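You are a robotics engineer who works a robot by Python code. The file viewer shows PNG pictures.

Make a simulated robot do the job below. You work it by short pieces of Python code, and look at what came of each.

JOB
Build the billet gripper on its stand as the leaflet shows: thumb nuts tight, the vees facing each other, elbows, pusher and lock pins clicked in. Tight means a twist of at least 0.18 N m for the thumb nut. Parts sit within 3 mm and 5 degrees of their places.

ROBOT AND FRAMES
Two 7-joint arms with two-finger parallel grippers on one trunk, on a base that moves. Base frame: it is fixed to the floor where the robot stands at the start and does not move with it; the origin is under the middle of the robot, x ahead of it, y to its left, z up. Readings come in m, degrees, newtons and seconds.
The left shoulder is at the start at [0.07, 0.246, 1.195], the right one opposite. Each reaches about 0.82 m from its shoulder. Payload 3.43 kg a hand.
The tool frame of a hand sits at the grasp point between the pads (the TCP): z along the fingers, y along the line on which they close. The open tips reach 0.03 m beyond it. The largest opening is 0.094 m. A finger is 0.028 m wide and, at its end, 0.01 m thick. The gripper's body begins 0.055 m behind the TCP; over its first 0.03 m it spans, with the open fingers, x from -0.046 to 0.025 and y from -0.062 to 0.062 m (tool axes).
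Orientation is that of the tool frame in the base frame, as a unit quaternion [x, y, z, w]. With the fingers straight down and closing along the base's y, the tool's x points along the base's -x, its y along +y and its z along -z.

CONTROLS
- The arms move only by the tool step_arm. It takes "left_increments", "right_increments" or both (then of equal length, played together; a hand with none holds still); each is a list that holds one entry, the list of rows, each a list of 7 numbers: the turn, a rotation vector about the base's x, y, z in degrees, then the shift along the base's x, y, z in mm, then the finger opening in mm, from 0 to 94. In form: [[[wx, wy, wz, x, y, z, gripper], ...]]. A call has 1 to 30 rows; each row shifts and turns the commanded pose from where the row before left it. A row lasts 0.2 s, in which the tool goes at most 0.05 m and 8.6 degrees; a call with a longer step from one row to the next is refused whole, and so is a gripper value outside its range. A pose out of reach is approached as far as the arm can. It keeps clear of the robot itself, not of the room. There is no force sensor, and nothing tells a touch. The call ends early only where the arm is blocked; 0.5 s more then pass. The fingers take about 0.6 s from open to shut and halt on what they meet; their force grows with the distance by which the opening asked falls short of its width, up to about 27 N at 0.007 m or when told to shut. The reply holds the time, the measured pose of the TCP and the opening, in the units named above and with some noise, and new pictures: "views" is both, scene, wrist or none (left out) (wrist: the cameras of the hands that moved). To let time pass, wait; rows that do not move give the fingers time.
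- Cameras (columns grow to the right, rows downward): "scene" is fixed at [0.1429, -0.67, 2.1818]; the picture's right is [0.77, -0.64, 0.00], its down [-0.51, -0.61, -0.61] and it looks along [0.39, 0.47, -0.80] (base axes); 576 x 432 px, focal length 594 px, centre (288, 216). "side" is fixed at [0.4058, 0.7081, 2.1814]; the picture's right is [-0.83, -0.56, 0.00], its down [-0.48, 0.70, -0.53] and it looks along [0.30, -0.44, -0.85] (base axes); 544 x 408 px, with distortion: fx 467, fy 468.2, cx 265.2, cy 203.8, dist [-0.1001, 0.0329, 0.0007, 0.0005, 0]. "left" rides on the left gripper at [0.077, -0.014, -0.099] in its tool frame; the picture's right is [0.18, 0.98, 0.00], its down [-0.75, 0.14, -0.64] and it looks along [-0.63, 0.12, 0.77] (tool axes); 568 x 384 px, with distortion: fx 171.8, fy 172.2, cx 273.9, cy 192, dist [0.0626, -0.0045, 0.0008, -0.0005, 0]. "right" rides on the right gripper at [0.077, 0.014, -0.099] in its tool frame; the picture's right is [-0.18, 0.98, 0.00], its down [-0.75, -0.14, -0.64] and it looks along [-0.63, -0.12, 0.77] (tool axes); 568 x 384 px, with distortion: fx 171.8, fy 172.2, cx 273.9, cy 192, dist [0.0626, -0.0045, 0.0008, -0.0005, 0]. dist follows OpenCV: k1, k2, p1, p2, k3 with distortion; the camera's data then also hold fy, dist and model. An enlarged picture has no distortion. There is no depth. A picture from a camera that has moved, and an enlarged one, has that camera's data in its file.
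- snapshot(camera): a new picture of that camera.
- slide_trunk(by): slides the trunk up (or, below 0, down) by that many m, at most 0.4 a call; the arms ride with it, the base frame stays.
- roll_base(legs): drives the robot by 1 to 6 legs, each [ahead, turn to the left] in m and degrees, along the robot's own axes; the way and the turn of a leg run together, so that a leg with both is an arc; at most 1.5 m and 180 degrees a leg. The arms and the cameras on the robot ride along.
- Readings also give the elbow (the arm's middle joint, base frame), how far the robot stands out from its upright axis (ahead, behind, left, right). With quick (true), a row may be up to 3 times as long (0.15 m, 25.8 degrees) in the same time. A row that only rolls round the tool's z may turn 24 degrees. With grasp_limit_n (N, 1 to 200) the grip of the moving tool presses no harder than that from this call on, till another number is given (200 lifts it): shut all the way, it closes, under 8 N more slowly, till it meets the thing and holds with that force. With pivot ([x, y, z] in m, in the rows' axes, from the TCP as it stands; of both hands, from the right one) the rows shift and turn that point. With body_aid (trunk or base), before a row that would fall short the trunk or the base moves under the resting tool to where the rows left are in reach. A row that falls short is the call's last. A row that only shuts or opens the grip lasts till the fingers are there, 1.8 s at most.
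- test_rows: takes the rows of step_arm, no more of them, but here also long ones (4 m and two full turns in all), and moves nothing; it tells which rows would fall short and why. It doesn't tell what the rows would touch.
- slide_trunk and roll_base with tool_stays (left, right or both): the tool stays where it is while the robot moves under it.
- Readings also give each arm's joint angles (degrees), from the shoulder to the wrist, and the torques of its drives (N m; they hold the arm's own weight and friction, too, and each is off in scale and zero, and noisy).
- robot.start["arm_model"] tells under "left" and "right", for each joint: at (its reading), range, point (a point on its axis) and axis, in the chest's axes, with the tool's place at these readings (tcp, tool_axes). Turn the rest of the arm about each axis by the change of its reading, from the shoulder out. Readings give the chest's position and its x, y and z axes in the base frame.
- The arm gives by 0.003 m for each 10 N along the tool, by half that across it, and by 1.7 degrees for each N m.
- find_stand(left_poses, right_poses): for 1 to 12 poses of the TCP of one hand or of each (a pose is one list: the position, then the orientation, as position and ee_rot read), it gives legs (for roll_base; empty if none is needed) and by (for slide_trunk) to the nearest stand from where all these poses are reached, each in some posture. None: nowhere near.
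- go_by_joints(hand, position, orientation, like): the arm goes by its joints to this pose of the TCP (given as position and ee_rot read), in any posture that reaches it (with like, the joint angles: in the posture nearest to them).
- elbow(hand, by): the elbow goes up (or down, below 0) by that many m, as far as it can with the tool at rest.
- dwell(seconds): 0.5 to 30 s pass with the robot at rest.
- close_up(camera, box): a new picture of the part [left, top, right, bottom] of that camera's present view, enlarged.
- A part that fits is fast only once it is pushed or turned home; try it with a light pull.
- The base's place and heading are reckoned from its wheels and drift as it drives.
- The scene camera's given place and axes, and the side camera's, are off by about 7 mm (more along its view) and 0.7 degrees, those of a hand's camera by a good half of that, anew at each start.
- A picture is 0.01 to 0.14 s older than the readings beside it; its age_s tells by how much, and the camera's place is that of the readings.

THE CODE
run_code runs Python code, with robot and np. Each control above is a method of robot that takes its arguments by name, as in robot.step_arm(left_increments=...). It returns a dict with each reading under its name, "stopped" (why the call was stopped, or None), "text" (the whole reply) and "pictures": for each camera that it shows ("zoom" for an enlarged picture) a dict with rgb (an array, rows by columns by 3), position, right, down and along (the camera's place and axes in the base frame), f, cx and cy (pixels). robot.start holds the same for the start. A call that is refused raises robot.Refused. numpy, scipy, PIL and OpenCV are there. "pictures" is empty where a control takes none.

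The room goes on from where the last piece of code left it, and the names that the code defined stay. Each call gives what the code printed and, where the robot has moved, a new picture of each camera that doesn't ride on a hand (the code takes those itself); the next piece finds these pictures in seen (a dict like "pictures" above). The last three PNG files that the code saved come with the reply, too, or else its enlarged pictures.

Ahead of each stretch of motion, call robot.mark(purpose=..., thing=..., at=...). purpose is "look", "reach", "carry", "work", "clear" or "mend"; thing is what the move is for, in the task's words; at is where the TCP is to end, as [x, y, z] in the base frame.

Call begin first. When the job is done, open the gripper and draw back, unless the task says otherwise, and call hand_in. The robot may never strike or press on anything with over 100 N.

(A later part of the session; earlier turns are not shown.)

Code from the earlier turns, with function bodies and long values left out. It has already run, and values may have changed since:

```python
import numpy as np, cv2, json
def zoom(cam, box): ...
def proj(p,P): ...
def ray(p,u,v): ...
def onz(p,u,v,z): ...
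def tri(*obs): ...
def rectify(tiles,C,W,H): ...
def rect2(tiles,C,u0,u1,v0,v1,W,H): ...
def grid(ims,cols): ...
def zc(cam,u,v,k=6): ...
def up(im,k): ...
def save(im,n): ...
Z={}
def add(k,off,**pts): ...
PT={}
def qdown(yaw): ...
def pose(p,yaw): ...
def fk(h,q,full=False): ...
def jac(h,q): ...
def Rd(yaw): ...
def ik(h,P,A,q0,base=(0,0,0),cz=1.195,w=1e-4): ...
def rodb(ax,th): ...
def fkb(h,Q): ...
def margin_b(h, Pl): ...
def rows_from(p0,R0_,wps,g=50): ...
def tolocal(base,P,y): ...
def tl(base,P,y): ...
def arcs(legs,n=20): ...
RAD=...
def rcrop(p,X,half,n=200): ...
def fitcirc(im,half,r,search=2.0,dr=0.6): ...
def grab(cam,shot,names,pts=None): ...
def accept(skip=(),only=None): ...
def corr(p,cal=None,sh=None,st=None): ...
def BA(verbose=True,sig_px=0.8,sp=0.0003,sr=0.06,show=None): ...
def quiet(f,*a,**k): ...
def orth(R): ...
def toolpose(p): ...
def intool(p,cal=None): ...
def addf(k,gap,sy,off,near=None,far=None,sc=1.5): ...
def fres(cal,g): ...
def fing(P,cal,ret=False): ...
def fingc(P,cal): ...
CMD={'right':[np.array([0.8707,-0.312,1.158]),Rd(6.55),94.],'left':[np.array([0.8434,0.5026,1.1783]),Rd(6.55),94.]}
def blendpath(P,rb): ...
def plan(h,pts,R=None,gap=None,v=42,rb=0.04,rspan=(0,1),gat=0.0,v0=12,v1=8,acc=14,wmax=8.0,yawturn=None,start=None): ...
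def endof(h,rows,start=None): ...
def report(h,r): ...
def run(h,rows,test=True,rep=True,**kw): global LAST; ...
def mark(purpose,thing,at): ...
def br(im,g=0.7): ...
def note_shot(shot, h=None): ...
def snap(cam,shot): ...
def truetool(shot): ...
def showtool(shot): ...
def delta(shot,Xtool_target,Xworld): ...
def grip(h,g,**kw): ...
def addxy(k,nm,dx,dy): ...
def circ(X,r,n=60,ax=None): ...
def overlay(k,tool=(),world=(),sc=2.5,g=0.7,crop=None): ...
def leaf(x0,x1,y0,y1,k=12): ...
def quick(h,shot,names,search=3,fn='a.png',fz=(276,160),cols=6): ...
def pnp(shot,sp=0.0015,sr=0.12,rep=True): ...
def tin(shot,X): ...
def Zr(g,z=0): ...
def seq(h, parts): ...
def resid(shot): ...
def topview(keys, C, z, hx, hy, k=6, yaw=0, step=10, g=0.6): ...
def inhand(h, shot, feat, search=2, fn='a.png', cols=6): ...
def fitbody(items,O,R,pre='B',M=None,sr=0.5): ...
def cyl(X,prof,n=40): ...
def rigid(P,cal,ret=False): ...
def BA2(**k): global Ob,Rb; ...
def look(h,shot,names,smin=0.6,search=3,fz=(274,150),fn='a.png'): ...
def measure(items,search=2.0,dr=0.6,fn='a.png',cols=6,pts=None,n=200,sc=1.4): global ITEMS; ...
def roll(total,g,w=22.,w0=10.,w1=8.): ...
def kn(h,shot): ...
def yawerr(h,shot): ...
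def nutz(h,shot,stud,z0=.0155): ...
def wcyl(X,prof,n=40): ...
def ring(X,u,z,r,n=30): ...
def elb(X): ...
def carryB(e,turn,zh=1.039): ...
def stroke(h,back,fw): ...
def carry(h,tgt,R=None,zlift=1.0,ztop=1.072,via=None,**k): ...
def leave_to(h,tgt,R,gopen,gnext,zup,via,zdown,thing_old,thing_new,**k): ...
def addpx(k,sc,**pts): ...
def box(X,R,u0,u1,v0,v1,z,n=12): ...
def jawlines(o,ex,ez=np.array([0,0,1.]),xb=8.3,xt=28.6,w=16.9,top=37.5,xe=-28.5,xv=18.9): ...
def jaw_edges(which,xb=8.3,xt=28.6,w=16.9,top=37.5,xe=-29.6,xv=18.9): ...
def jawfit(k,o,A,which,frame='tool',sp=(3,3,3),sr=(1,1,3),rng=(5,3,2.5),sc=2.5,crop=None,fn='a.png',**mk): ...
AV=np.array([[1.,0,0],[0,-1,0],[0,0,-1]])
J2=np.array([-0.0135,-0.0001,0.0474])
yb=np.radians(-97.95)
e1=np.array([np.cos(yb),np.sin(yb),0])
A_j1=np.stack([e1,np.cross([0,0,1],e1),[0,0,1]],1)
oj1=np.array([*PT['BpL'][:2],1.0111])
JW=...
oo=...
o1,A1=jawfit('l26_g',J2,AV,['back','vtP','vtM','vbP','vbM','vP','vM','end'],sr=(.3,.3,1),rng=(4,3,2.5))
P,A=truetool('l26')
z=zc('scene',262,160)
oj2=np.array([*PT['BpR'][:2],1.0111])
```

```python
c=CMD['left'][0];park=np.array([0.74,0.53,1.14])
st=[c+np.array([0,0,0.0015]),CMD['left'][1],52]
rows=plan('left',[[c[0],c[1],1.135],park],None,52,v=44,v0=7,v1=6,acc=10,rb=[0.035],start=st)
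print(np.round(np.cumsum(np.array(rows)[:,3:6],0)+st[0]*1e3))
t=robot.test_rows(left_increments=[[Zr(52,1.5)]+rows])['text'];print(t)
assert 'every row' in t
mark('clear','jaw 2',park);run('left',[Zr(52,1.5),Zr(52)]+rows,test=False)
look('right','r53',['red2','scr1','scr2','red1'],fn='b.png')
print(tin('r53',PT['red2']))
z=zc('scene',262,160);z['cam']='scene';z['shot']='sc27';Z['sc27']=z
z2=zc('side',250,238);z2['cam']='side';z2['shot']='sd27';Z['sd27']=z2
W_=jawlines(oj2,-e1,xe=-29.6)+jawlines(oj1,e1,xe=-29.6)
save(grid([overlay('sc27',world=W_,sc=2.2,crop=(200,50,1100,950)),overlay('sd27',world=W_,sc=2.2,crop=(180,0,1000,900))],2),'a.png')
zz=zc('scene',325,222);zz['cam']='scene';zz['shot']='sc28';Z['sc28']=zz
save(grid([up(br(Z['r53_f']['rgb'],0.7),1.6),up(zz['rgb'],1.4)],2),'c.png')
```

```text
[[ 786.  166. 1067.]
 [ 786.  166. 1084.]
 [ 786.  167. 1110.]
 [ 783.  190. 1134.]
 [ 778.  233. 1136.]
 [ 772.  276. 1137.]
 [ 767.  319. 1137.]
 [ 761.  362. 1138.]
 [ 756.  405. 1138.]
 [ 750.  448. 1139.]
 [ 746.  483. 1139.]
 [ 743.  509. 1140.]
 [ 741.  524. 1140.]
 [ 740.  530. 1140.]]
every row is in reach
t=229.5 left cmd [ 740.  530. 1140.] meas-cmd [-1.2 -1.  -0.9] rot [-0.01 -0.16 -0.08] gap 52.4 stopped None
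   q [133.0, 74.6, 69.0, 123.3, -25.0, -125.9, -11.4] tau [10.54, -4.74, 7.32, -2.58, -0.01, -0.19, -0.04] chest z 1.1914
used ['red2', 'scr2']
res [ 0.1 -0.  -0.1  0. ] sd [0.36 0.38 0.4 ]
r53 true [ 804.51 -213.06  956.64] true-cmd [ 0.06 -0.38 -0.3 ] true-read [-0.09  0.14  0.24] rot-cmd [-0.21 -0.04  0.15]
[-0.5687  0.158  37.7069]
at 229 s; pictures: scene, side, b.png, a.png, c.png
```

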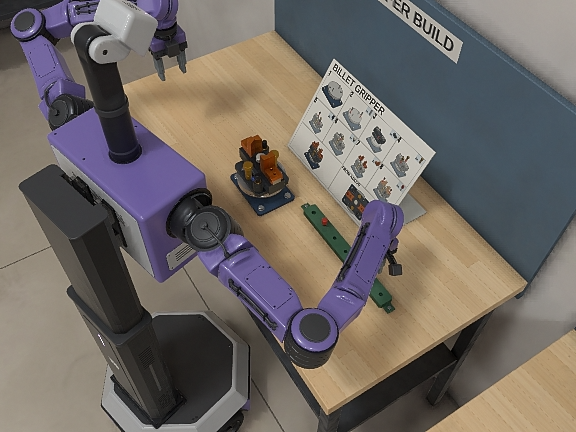

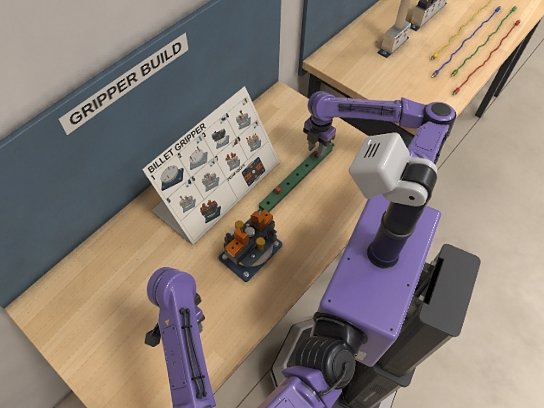

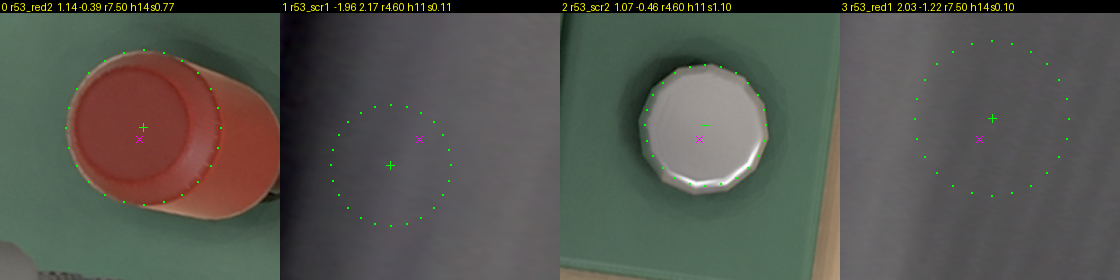

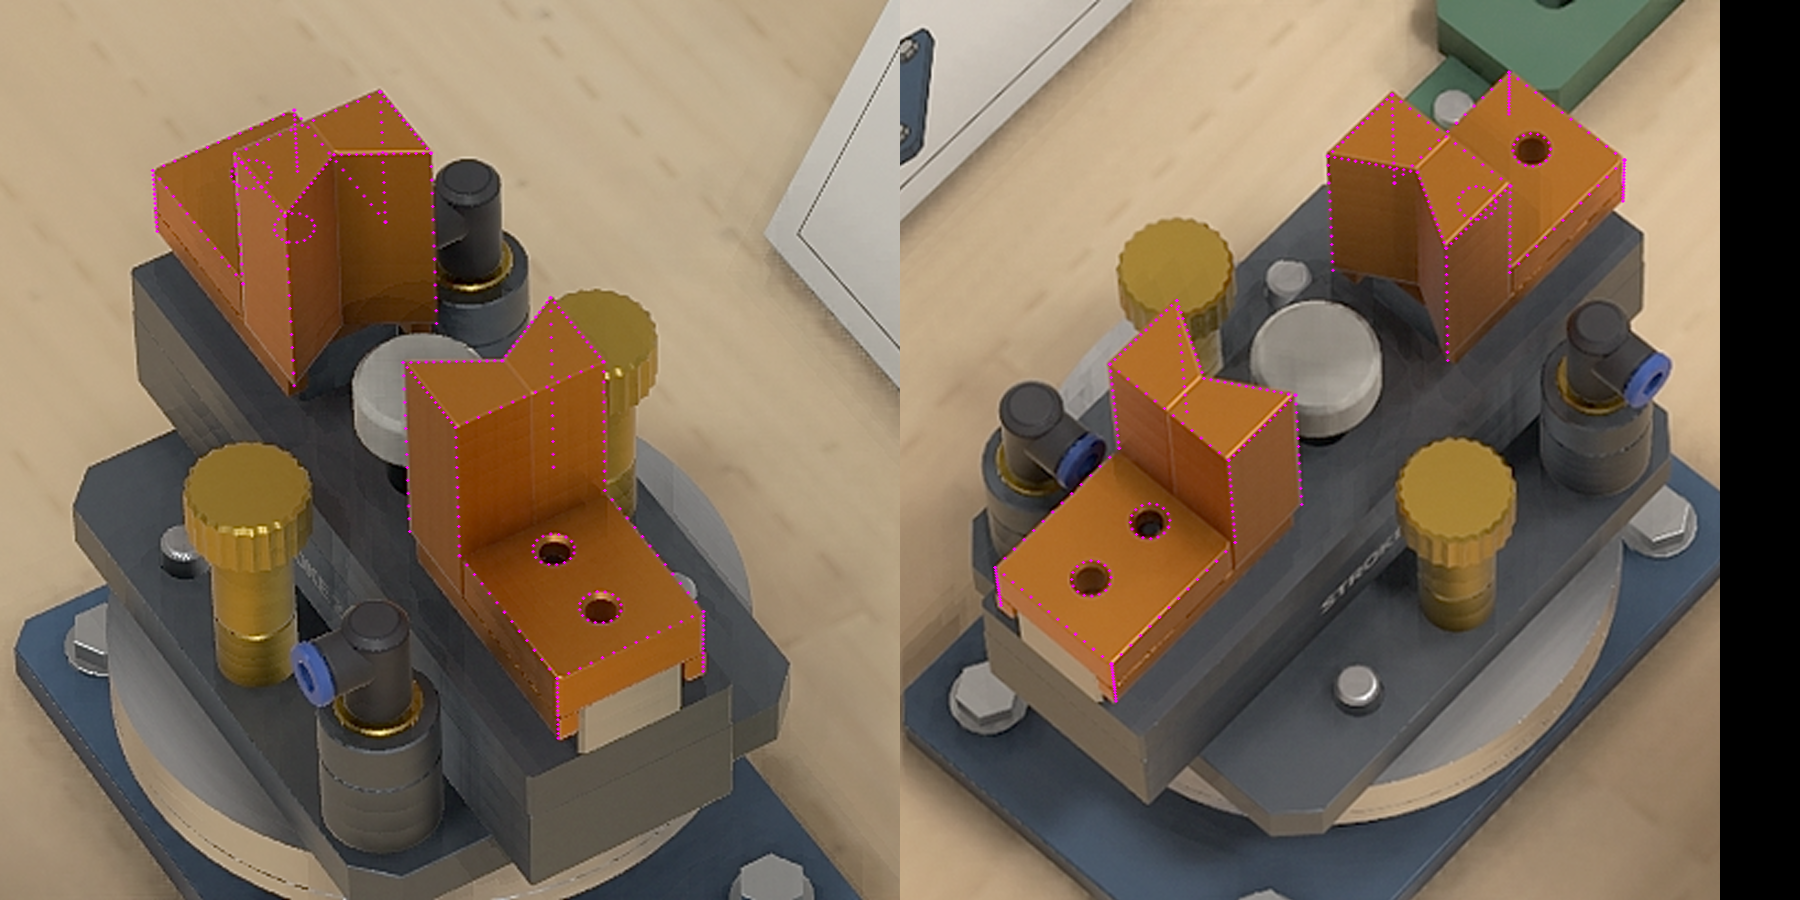

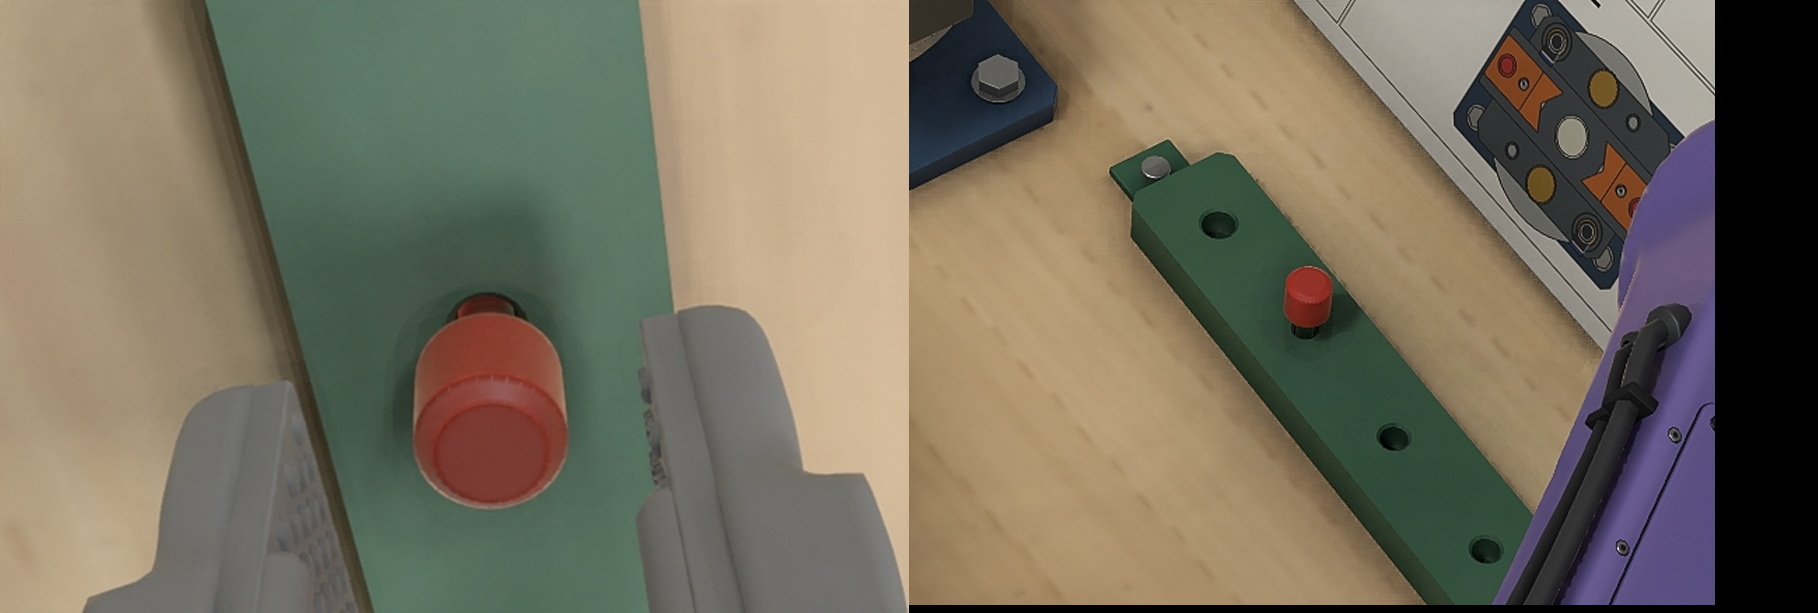

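```python
prof=lambda X,hb:cyl(X,[(7.5,0),(5.7,1.8),(7.5,-hb),(3,-23.8)])
a=overlay('r53_f',world=prof(PT['red2'],13.5),sc=4,crop=(950,650,1550,1350))
b=overlay('sc28',world=prof(PT['red1'],13.5),sc=7,crop=(1700,1200,2300,1900))
z=zc('side',278,190);z['cam']='side';z['shot']='sd28';Z['sd28']=z
u,v=proj(corr(z),PT['red1']);u=int(u*7);v=int(v*7)
c_=overlay('sd28',world=prof(PT['red1'],13.5),sc=7,crop=(u-250,v-250,u+250,v+450))
save(grid([a,b,c_],3),'a.png')
z=zc('scene',366,190);save(up(z['rgb'],2.5),'b.png')
```

```text
at 229 s; pictures: a.png, b.png
```

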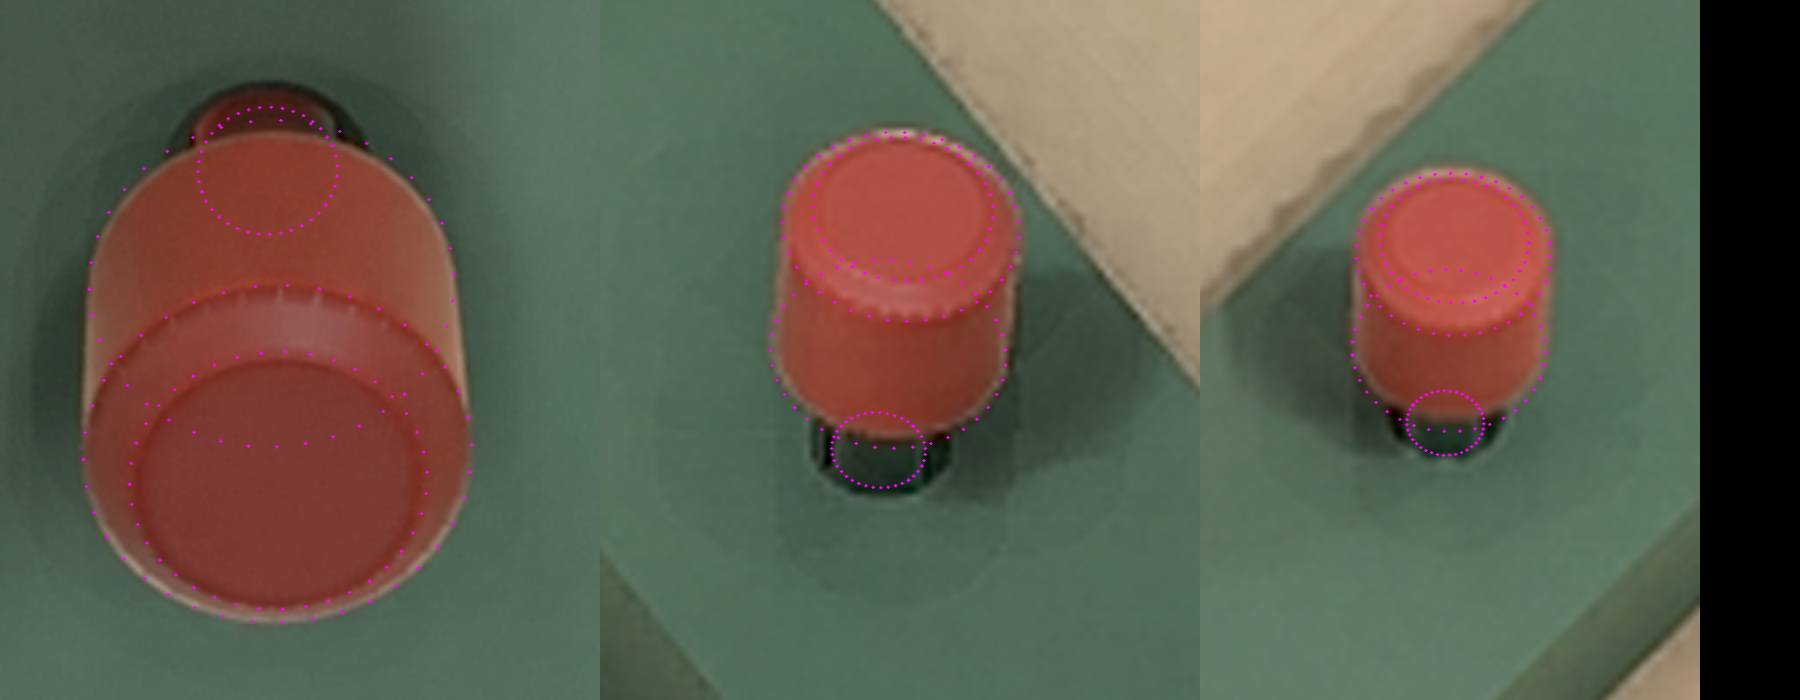

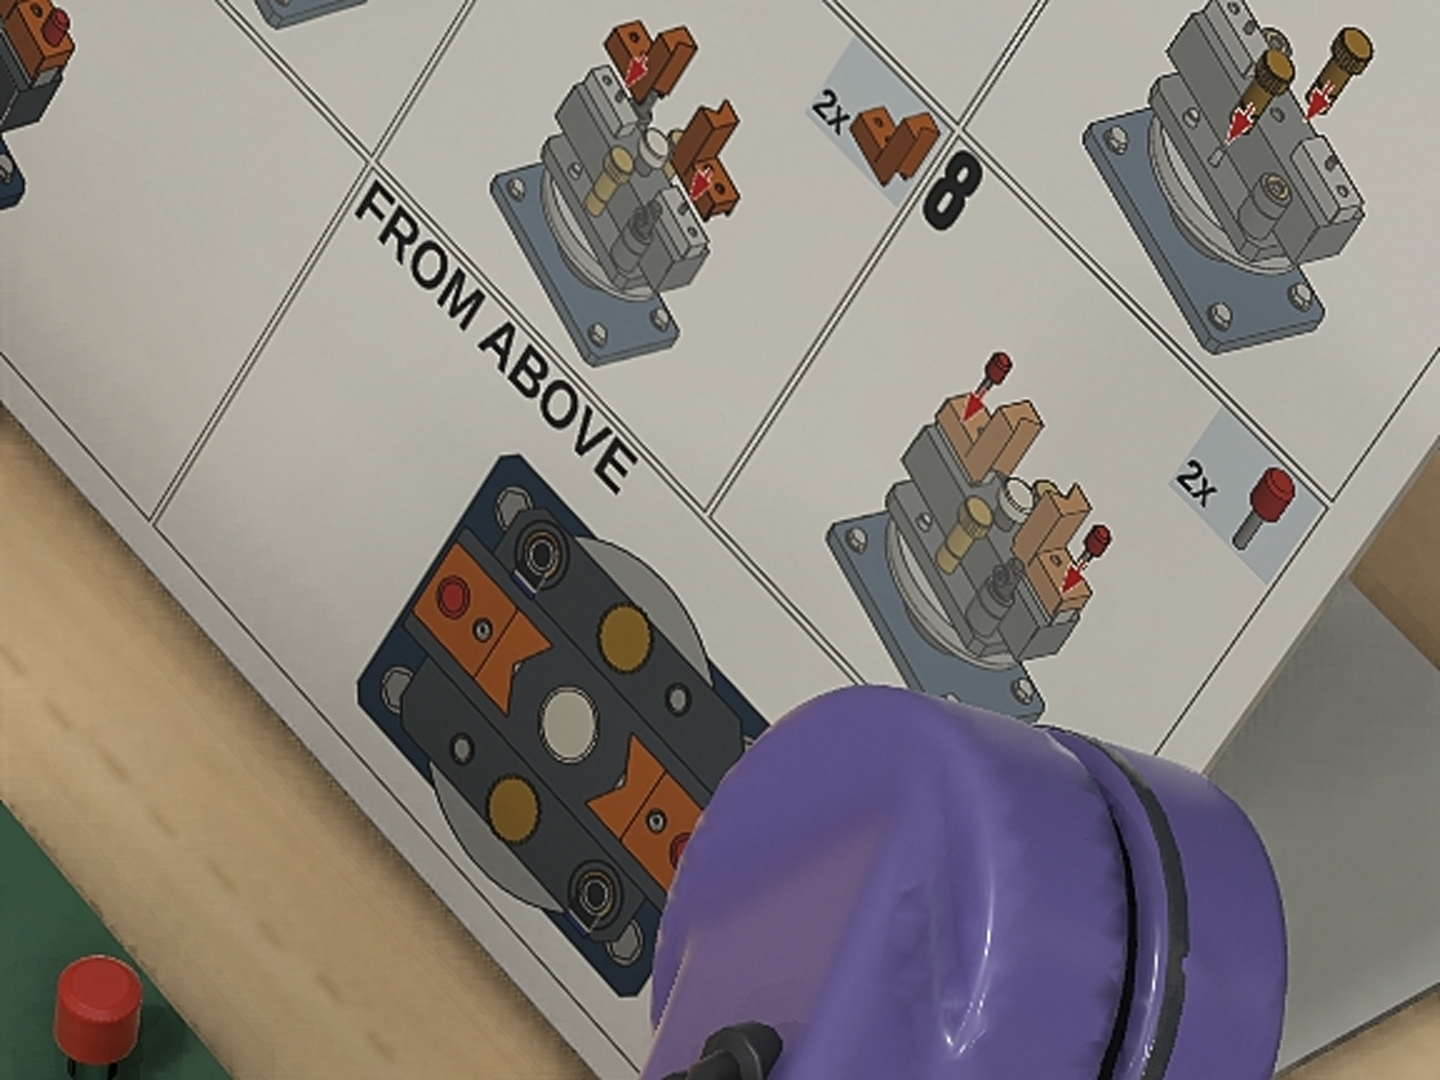

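```python
Rc=CMD['right'][1];c=CMD['right'][0]
tg=c+Rc@np.array([-0.0005,0.0002,0.0187])
mark('reach','lock pin',tg)
run('right',plan('right',[tg],None,30,v=10,v0=6,v1=4,acc=5))
grip('right',0)
look('right','r54',['scr2'],fn=None)
o=inhand('right','r54',{'red2':[0,0,0.019]},fn='b.png');print(o)
save(overlay('r54_f',tool=[np.array(o['red2'])+np.array([[r*np.cos(a),r*np.sin(a),z] for a in np.linspace(0,6.283,40)])*1e-3 for r,z in((7.5,0),(7.5,12),(5.5,-2),(3,36))],sc=2.5),'a.png')
```

```text
t=230.5 right cmd [ 804.3 -212.2  938.2] meas-cmd [ 0.9 -0.1 -0.7] rot [-0.25 -0.06  0.13] gap 29.7 stopped None
   q [112.4, 101.2, 59.0, 119.1, -66.8, -101.6, -24.6] tau [7.23, -5.11, 8.74, -0.66, -0.03, 0.01, 0.06] chest z 1.1914
t=231.1 right cmd [ 804.3 -212.2  938.2] meas-cmd [ 0.6  0.4 -0.8] rot [-0.25 -0.06  0.13] gap 13.5 stopped None
   q [112.4, 101.2, 59.0, 119.2, -66.8, -101.6, -24.5] tau [7.86, -5.11, 8.87, -0.79, 0.09, -0.05, 0.04] chest z 1.1914
used ['scr2']
res [-0.1  0. ] sd [0.39 0.35 1.5 ]
r54 true [ 804.48 -212.72  937.44] true-cmd [ 0.16 -0.56 -0.8 ] true-read [-0.42 -0.92  0.04] rot-cmd [-0.15  0.06  0.15]
{'red2': array([0.0004, 0.0002, 0.019 ])}
at 231 s; pictures: scene, side, b.png, a.png
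```

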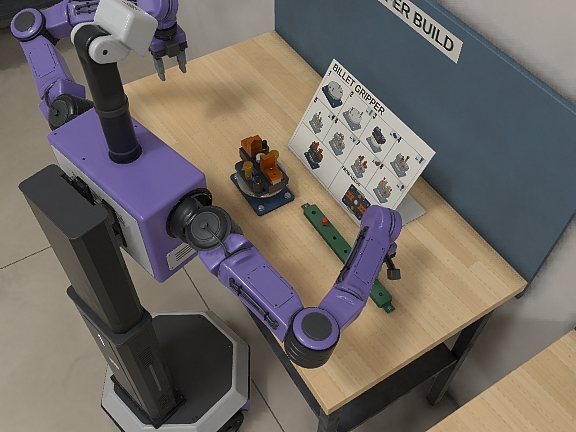

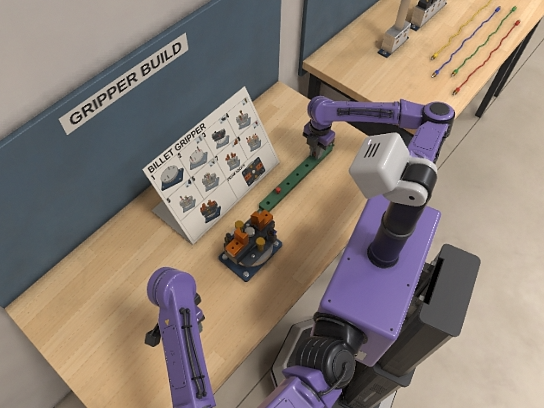

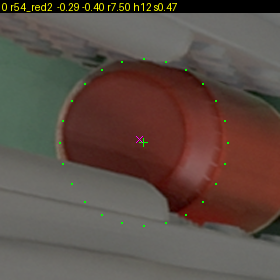

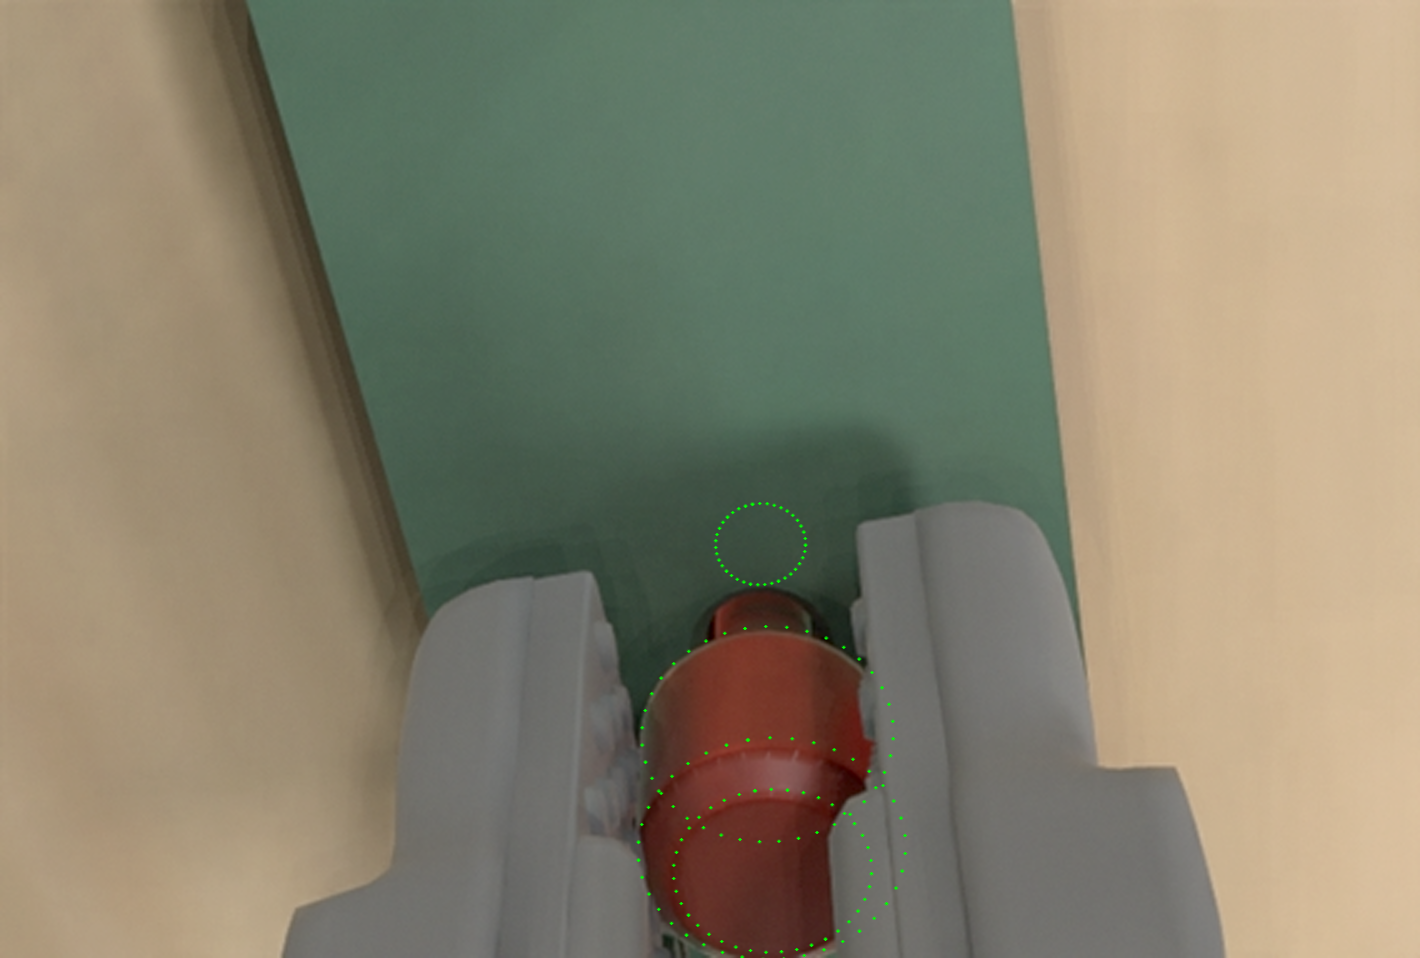

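```python
PT['JoR']=oj2+0.018*e1;PT['JiR']=oj2.copy();PT['JoL']=oj1-0.018*e1;PT['JiL']=oj1.copy()
for n in('JoR','JiR','JoL','JiL'):RAD[n]=4.15
tg=PT['JoR'].copy();tg[2]=1.076
c=CMD['right'][0]
rows=plan('right',[[c[0],c[1],1.01],[tg[0],tg[1]-0.10,1.105],[tg[0],tg[1],1.10],tg],None,v=42,v0=6,v1=4,acc=10,rb=[0.04,0.06,0.02])
print(np.round(np.cumsum(np.array(rows)[:,3:6],0)+c*1e3))
mark('carry','lock pin',[tg[0],tg[1],1.044])
run('right',rows)
look('right','r55',['JoR','JiR','nutA','nutB','elbN','elbF','boltRN','boltRF','scr1'],fn='b.png',fz=(274,160))
print(tin('r55',PT['JoR']))
def pinlines(o,ax=np.array([0,0,1.]),L=36):
    return [np.array(o)+np.array([[r*np.cos(a),r*np.sin(a),0] for a in np.linspace(0,6.283,30)])*1e-3+ax*z*1e-3 for r,z in((7.5,0),(7.5,12),(5.5,-2),(3,L-1))]
save(overlay('r55_f',tool=pinlines([0,0,0.019]),world=[circ(PT['JoR'],0.00415,30)],sc=2.5),'a.png')
z=zc('scene',268,158);z['cam']='scene';z['shot']='sc29';Z['sc29']=z
P,A=truetool('r55')
save(overlay('sc29',world=[P+(A@C.T).T for C in pinlines([0,0,0.019])],sc=2.8),'c.png')
```

```text
[[ 804. -212.  944.]
 [ 804. -212.  960.]
 [ 804. -211.  985.]
 [ 802. -193. 1014.]
 [ 799. -156. 1032.]
 [ 795. -118. 1046.]
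 [ 792.  -80. 1061.]
 [ 788.  -42. 1076.]
 [ 785.   -4. 1090.]
 [ 782.   36. 1100.]
 [ 781.   76. 1103.]
 [ 781.  109. 1101.]
 [ 781.  130. 1093.]
 [ 781.  133. 1080.]
 [ 781.  133. 1076.]]
t=234.6 right cmd [ 780.9  133.3 1076. ] meas-cmd [ 0.6 -0.7  0.3] rot [-0.25 -0.06  0.13] gap 13.5 stopped None
   q [116.8, 43.3, 76.6, 122.6, -39.1, -102.0, 32.2] tau [13.8, 0.01, 8.17, -3.98, -0.02, -0.01, 0.05] chest z 1.1911
used ['elbN', 'boltRN', 'boltRF', 'scr1']
res [-0.1  0.5 -0.7 -0.9  0.3  0.1  0.5  0.1] sd [0.44 0.58 0.49]
r55 true [ 781.14  132.69 1076.07] true-cmd [ 0.28 -0.65  0.07] true-read [-0.36  0.09 -0.23] rot-cmd [-0.19  0.    0.18]
[-0.824   0.3938 64.9655]
at 235 s; pictures: scene, side, b.png, a.png, c.png
```

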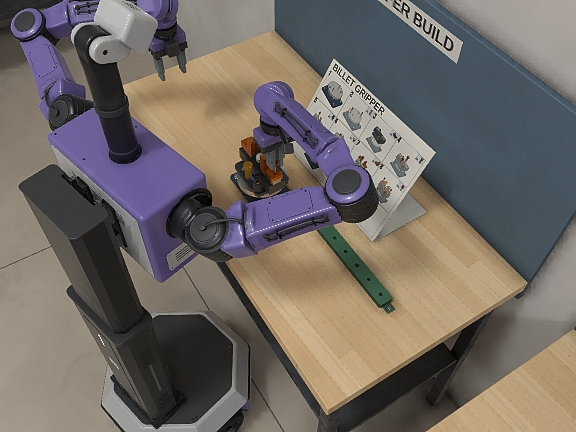

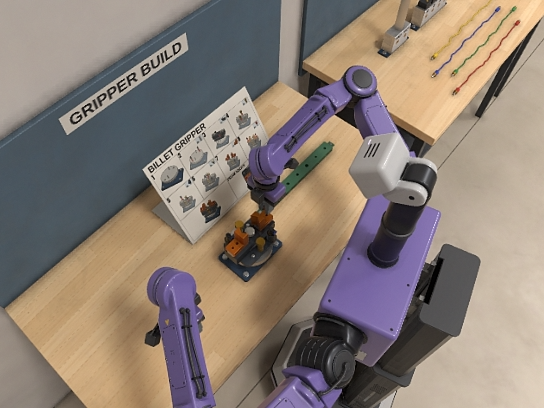

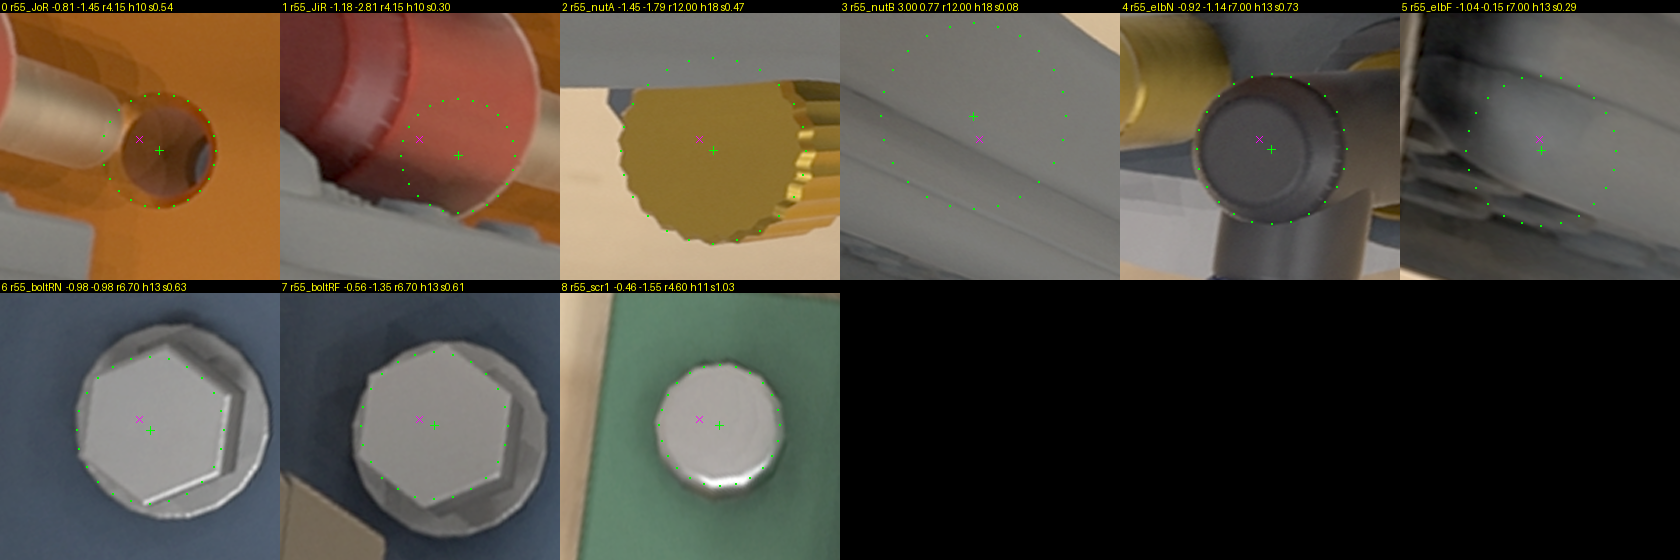

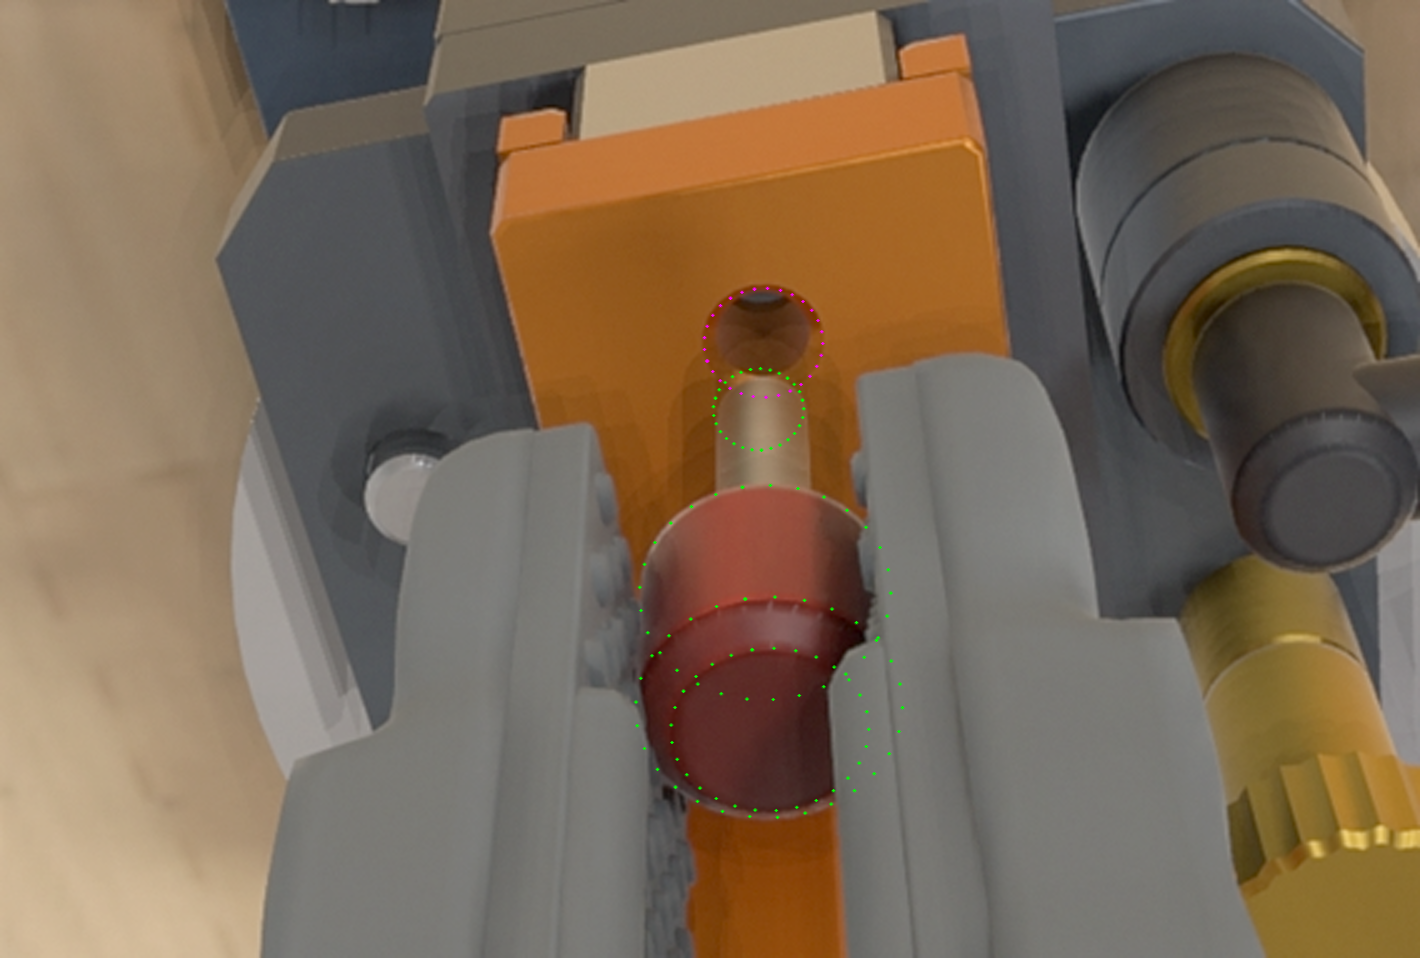

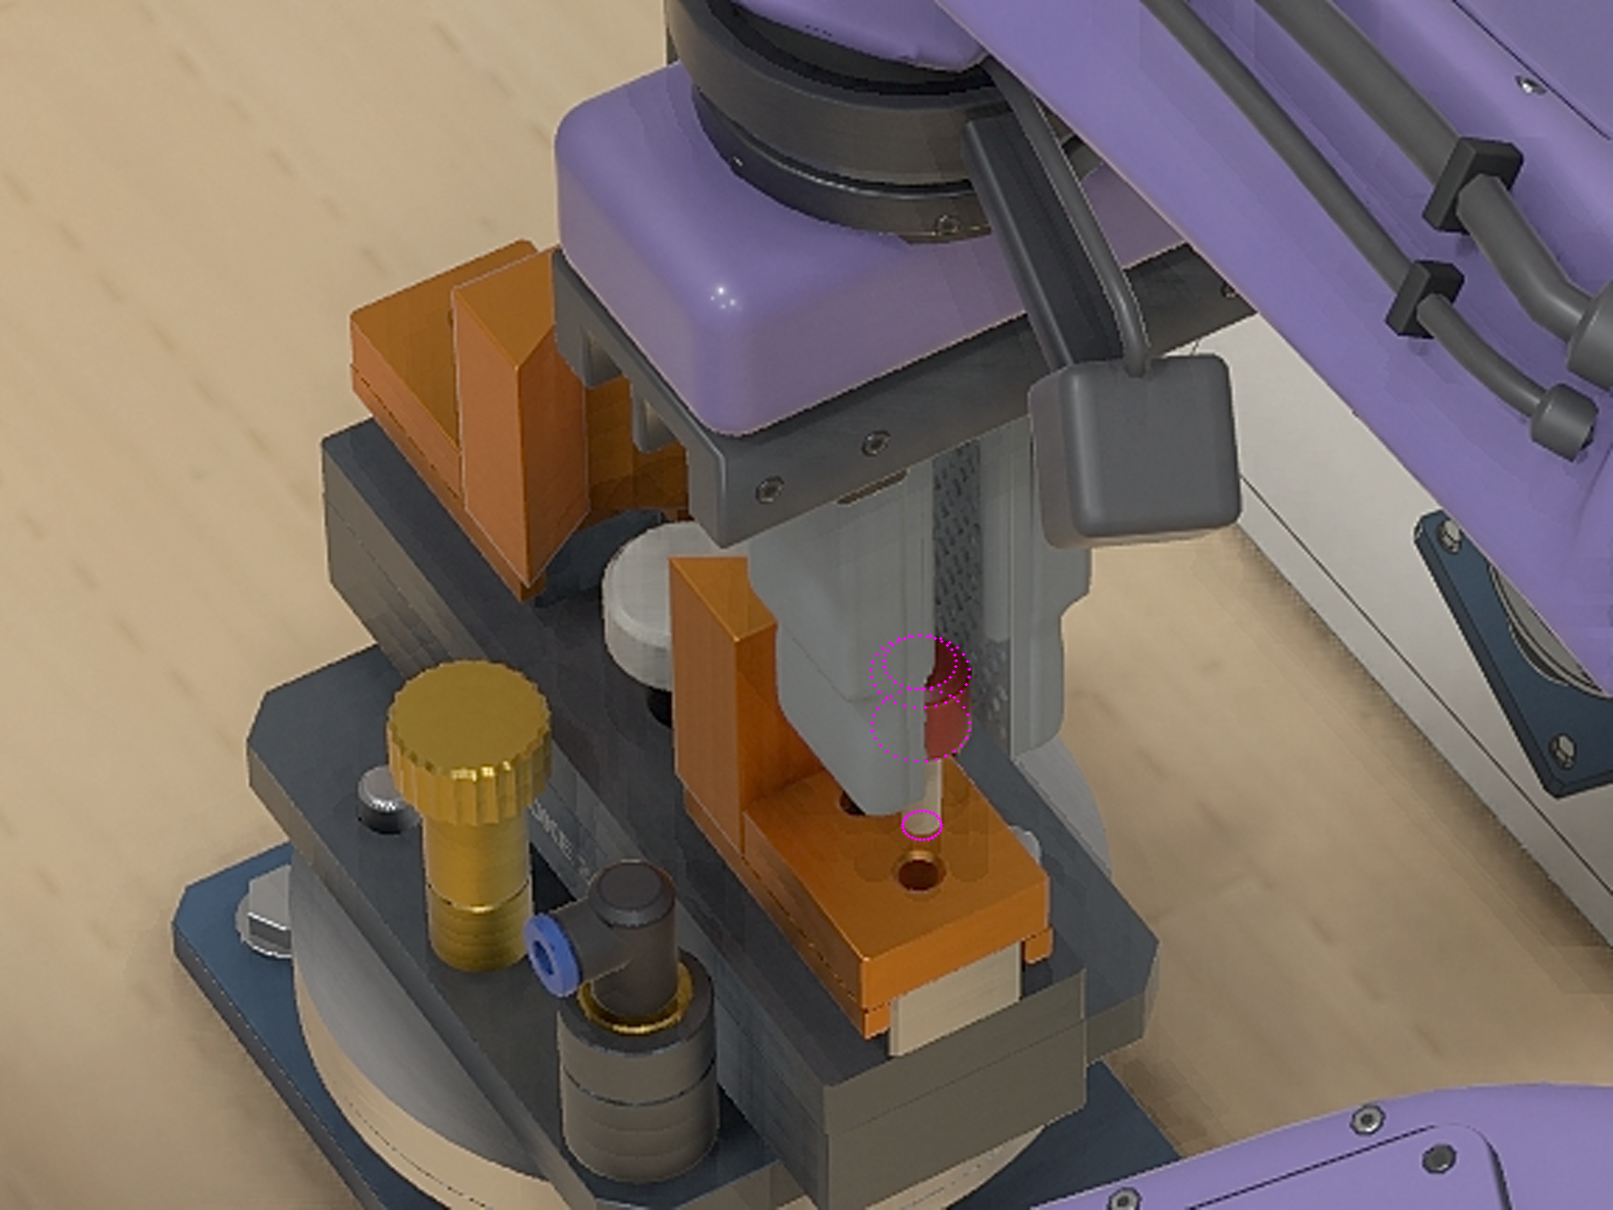

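```python
Rc=CMD['right'][1];d=Rc@np.array([-0.5,0.2,0])
run('right',[[0,0,0,d[0],d[1],-5,0],Zr(0,-5),Zr(0,-5),Zr(0,-6),Zr(0,-5),Zr(0,-4)])
look('right','r56',['elbN','boltRN','boltRF','scr1'],fn=None,fz=(274,160),smin=0.5)
print(tin('r56',PT['JoR']))
save(overlay('r56_f',tool=pinlines([-0.0002,0,0.019]),world=jawlines(oj2,-e1,xe=-29.6),sc=2.5),'a.png')
```

```text
t=236.1 right cmd [ 780.7  133.9 1046. ] meas-cmd [ 1.3 -0.1  3.3] rot [-0.26 -0.23  0.3 ] gap 13.5 stopped None
   q [112.6, 43.3, 75.9, 123.6, -45.0, -99.6, 32.4] tau [11.21, -0.52, 5.68, -2.45, 0.16, 0.26, 0.07] chest z 1.192
used ['elbN', 'boltRN', 'boltRF', 'scr1']
res [-0.5  0.3  0.3 -0.1  0.2 -0.2  0.   0.1] sd [0.41 0.53 0.4 ]
r56 true [ 780.85  133.91 1048.69] true-cmd [0.11 0.04 2.69] true-read [-1.15  0.11 -0.61] rot-cmd [-0.31 -0.24  0.24]
[ 0.3768  0.0931 37.5938]
at 236 s; pictures: scene, side, a.png
```

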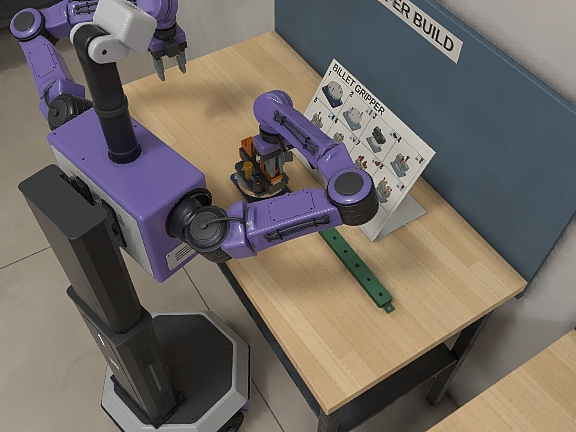

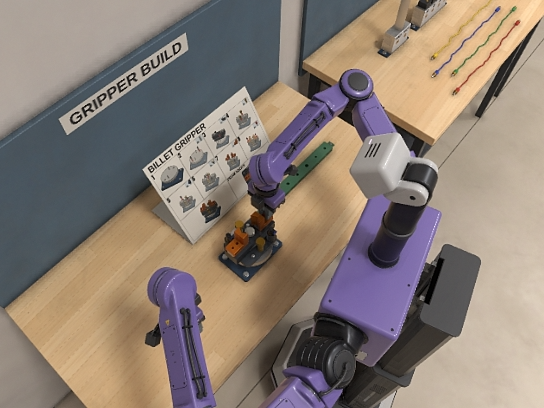

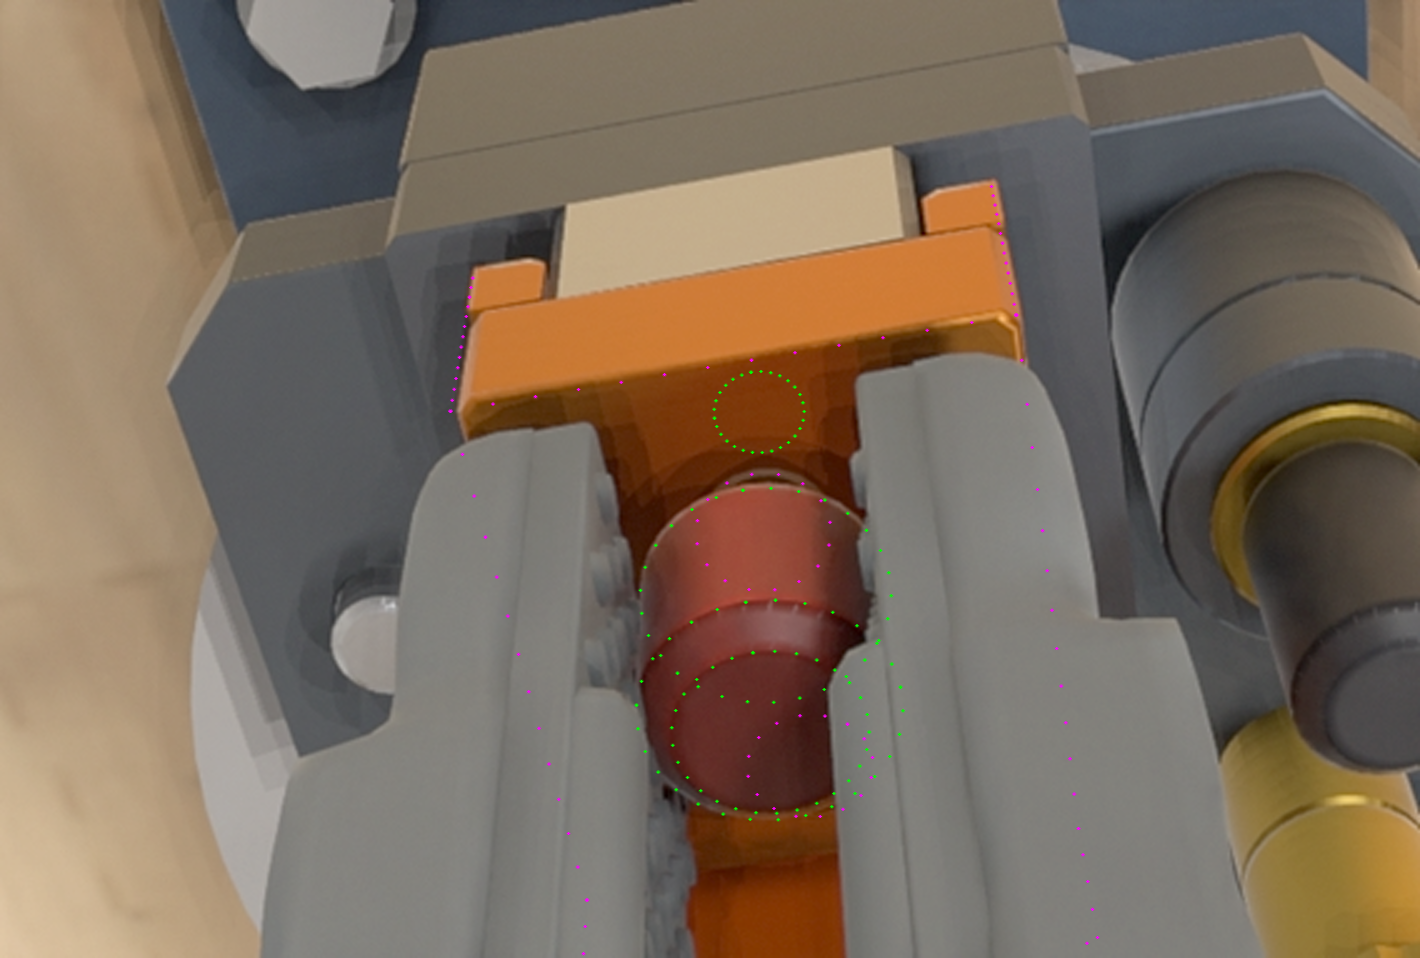

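```python
mark('work','lock pin',[0.7807,0.1339,1.044])
run('right',[Zr(0,-2),Zr(0,-1.8),Zr(0)])
look('right','r57',['elbN','boltRN','boltRF','scr1'],fn=None,fz=(274,160),smin=0.5)
print(tin('r57',PT['JoR']))
save(overlay('r57_f',tool=pinlines([-0.0002,0,0.019]),world=jawlines(oj2,-e1,xe=-30),sc=2.5),'a.png')
```

```text
t=237.0 right cmd [ 780.7  133.9 1042.2] meas-cmd [ 0.9 -0.3  3. ] rot [-0.25 -0.06  0.13] gap 13.5 stopped None
   q [112.3, 43.1, 75.7, 123.6, -45.5, -99.3, 32.3] tau [11.51, -1.54, 6.35, -3.32, -0.16, 0.36, 0.03] chest z 1.1919
used ['elbN', 'boltRN', 'boltRF', 'scr1']
res [-0.1  0.4 -0.3 -0.2  0.4 -0.3  0.1 -0. ] sd [0.39 0.52 0.38]
r57 true [ 781.07  134.03 1044.77] true-cmd [0.33 0.16 2.57] true-read [-0.53  0.43 -0.43] rot-cmd [-0.4  -0.07  0.24]
[ 0.474   0.184  33.6705]
at 237 s; pictures: scene, side, a.png
```

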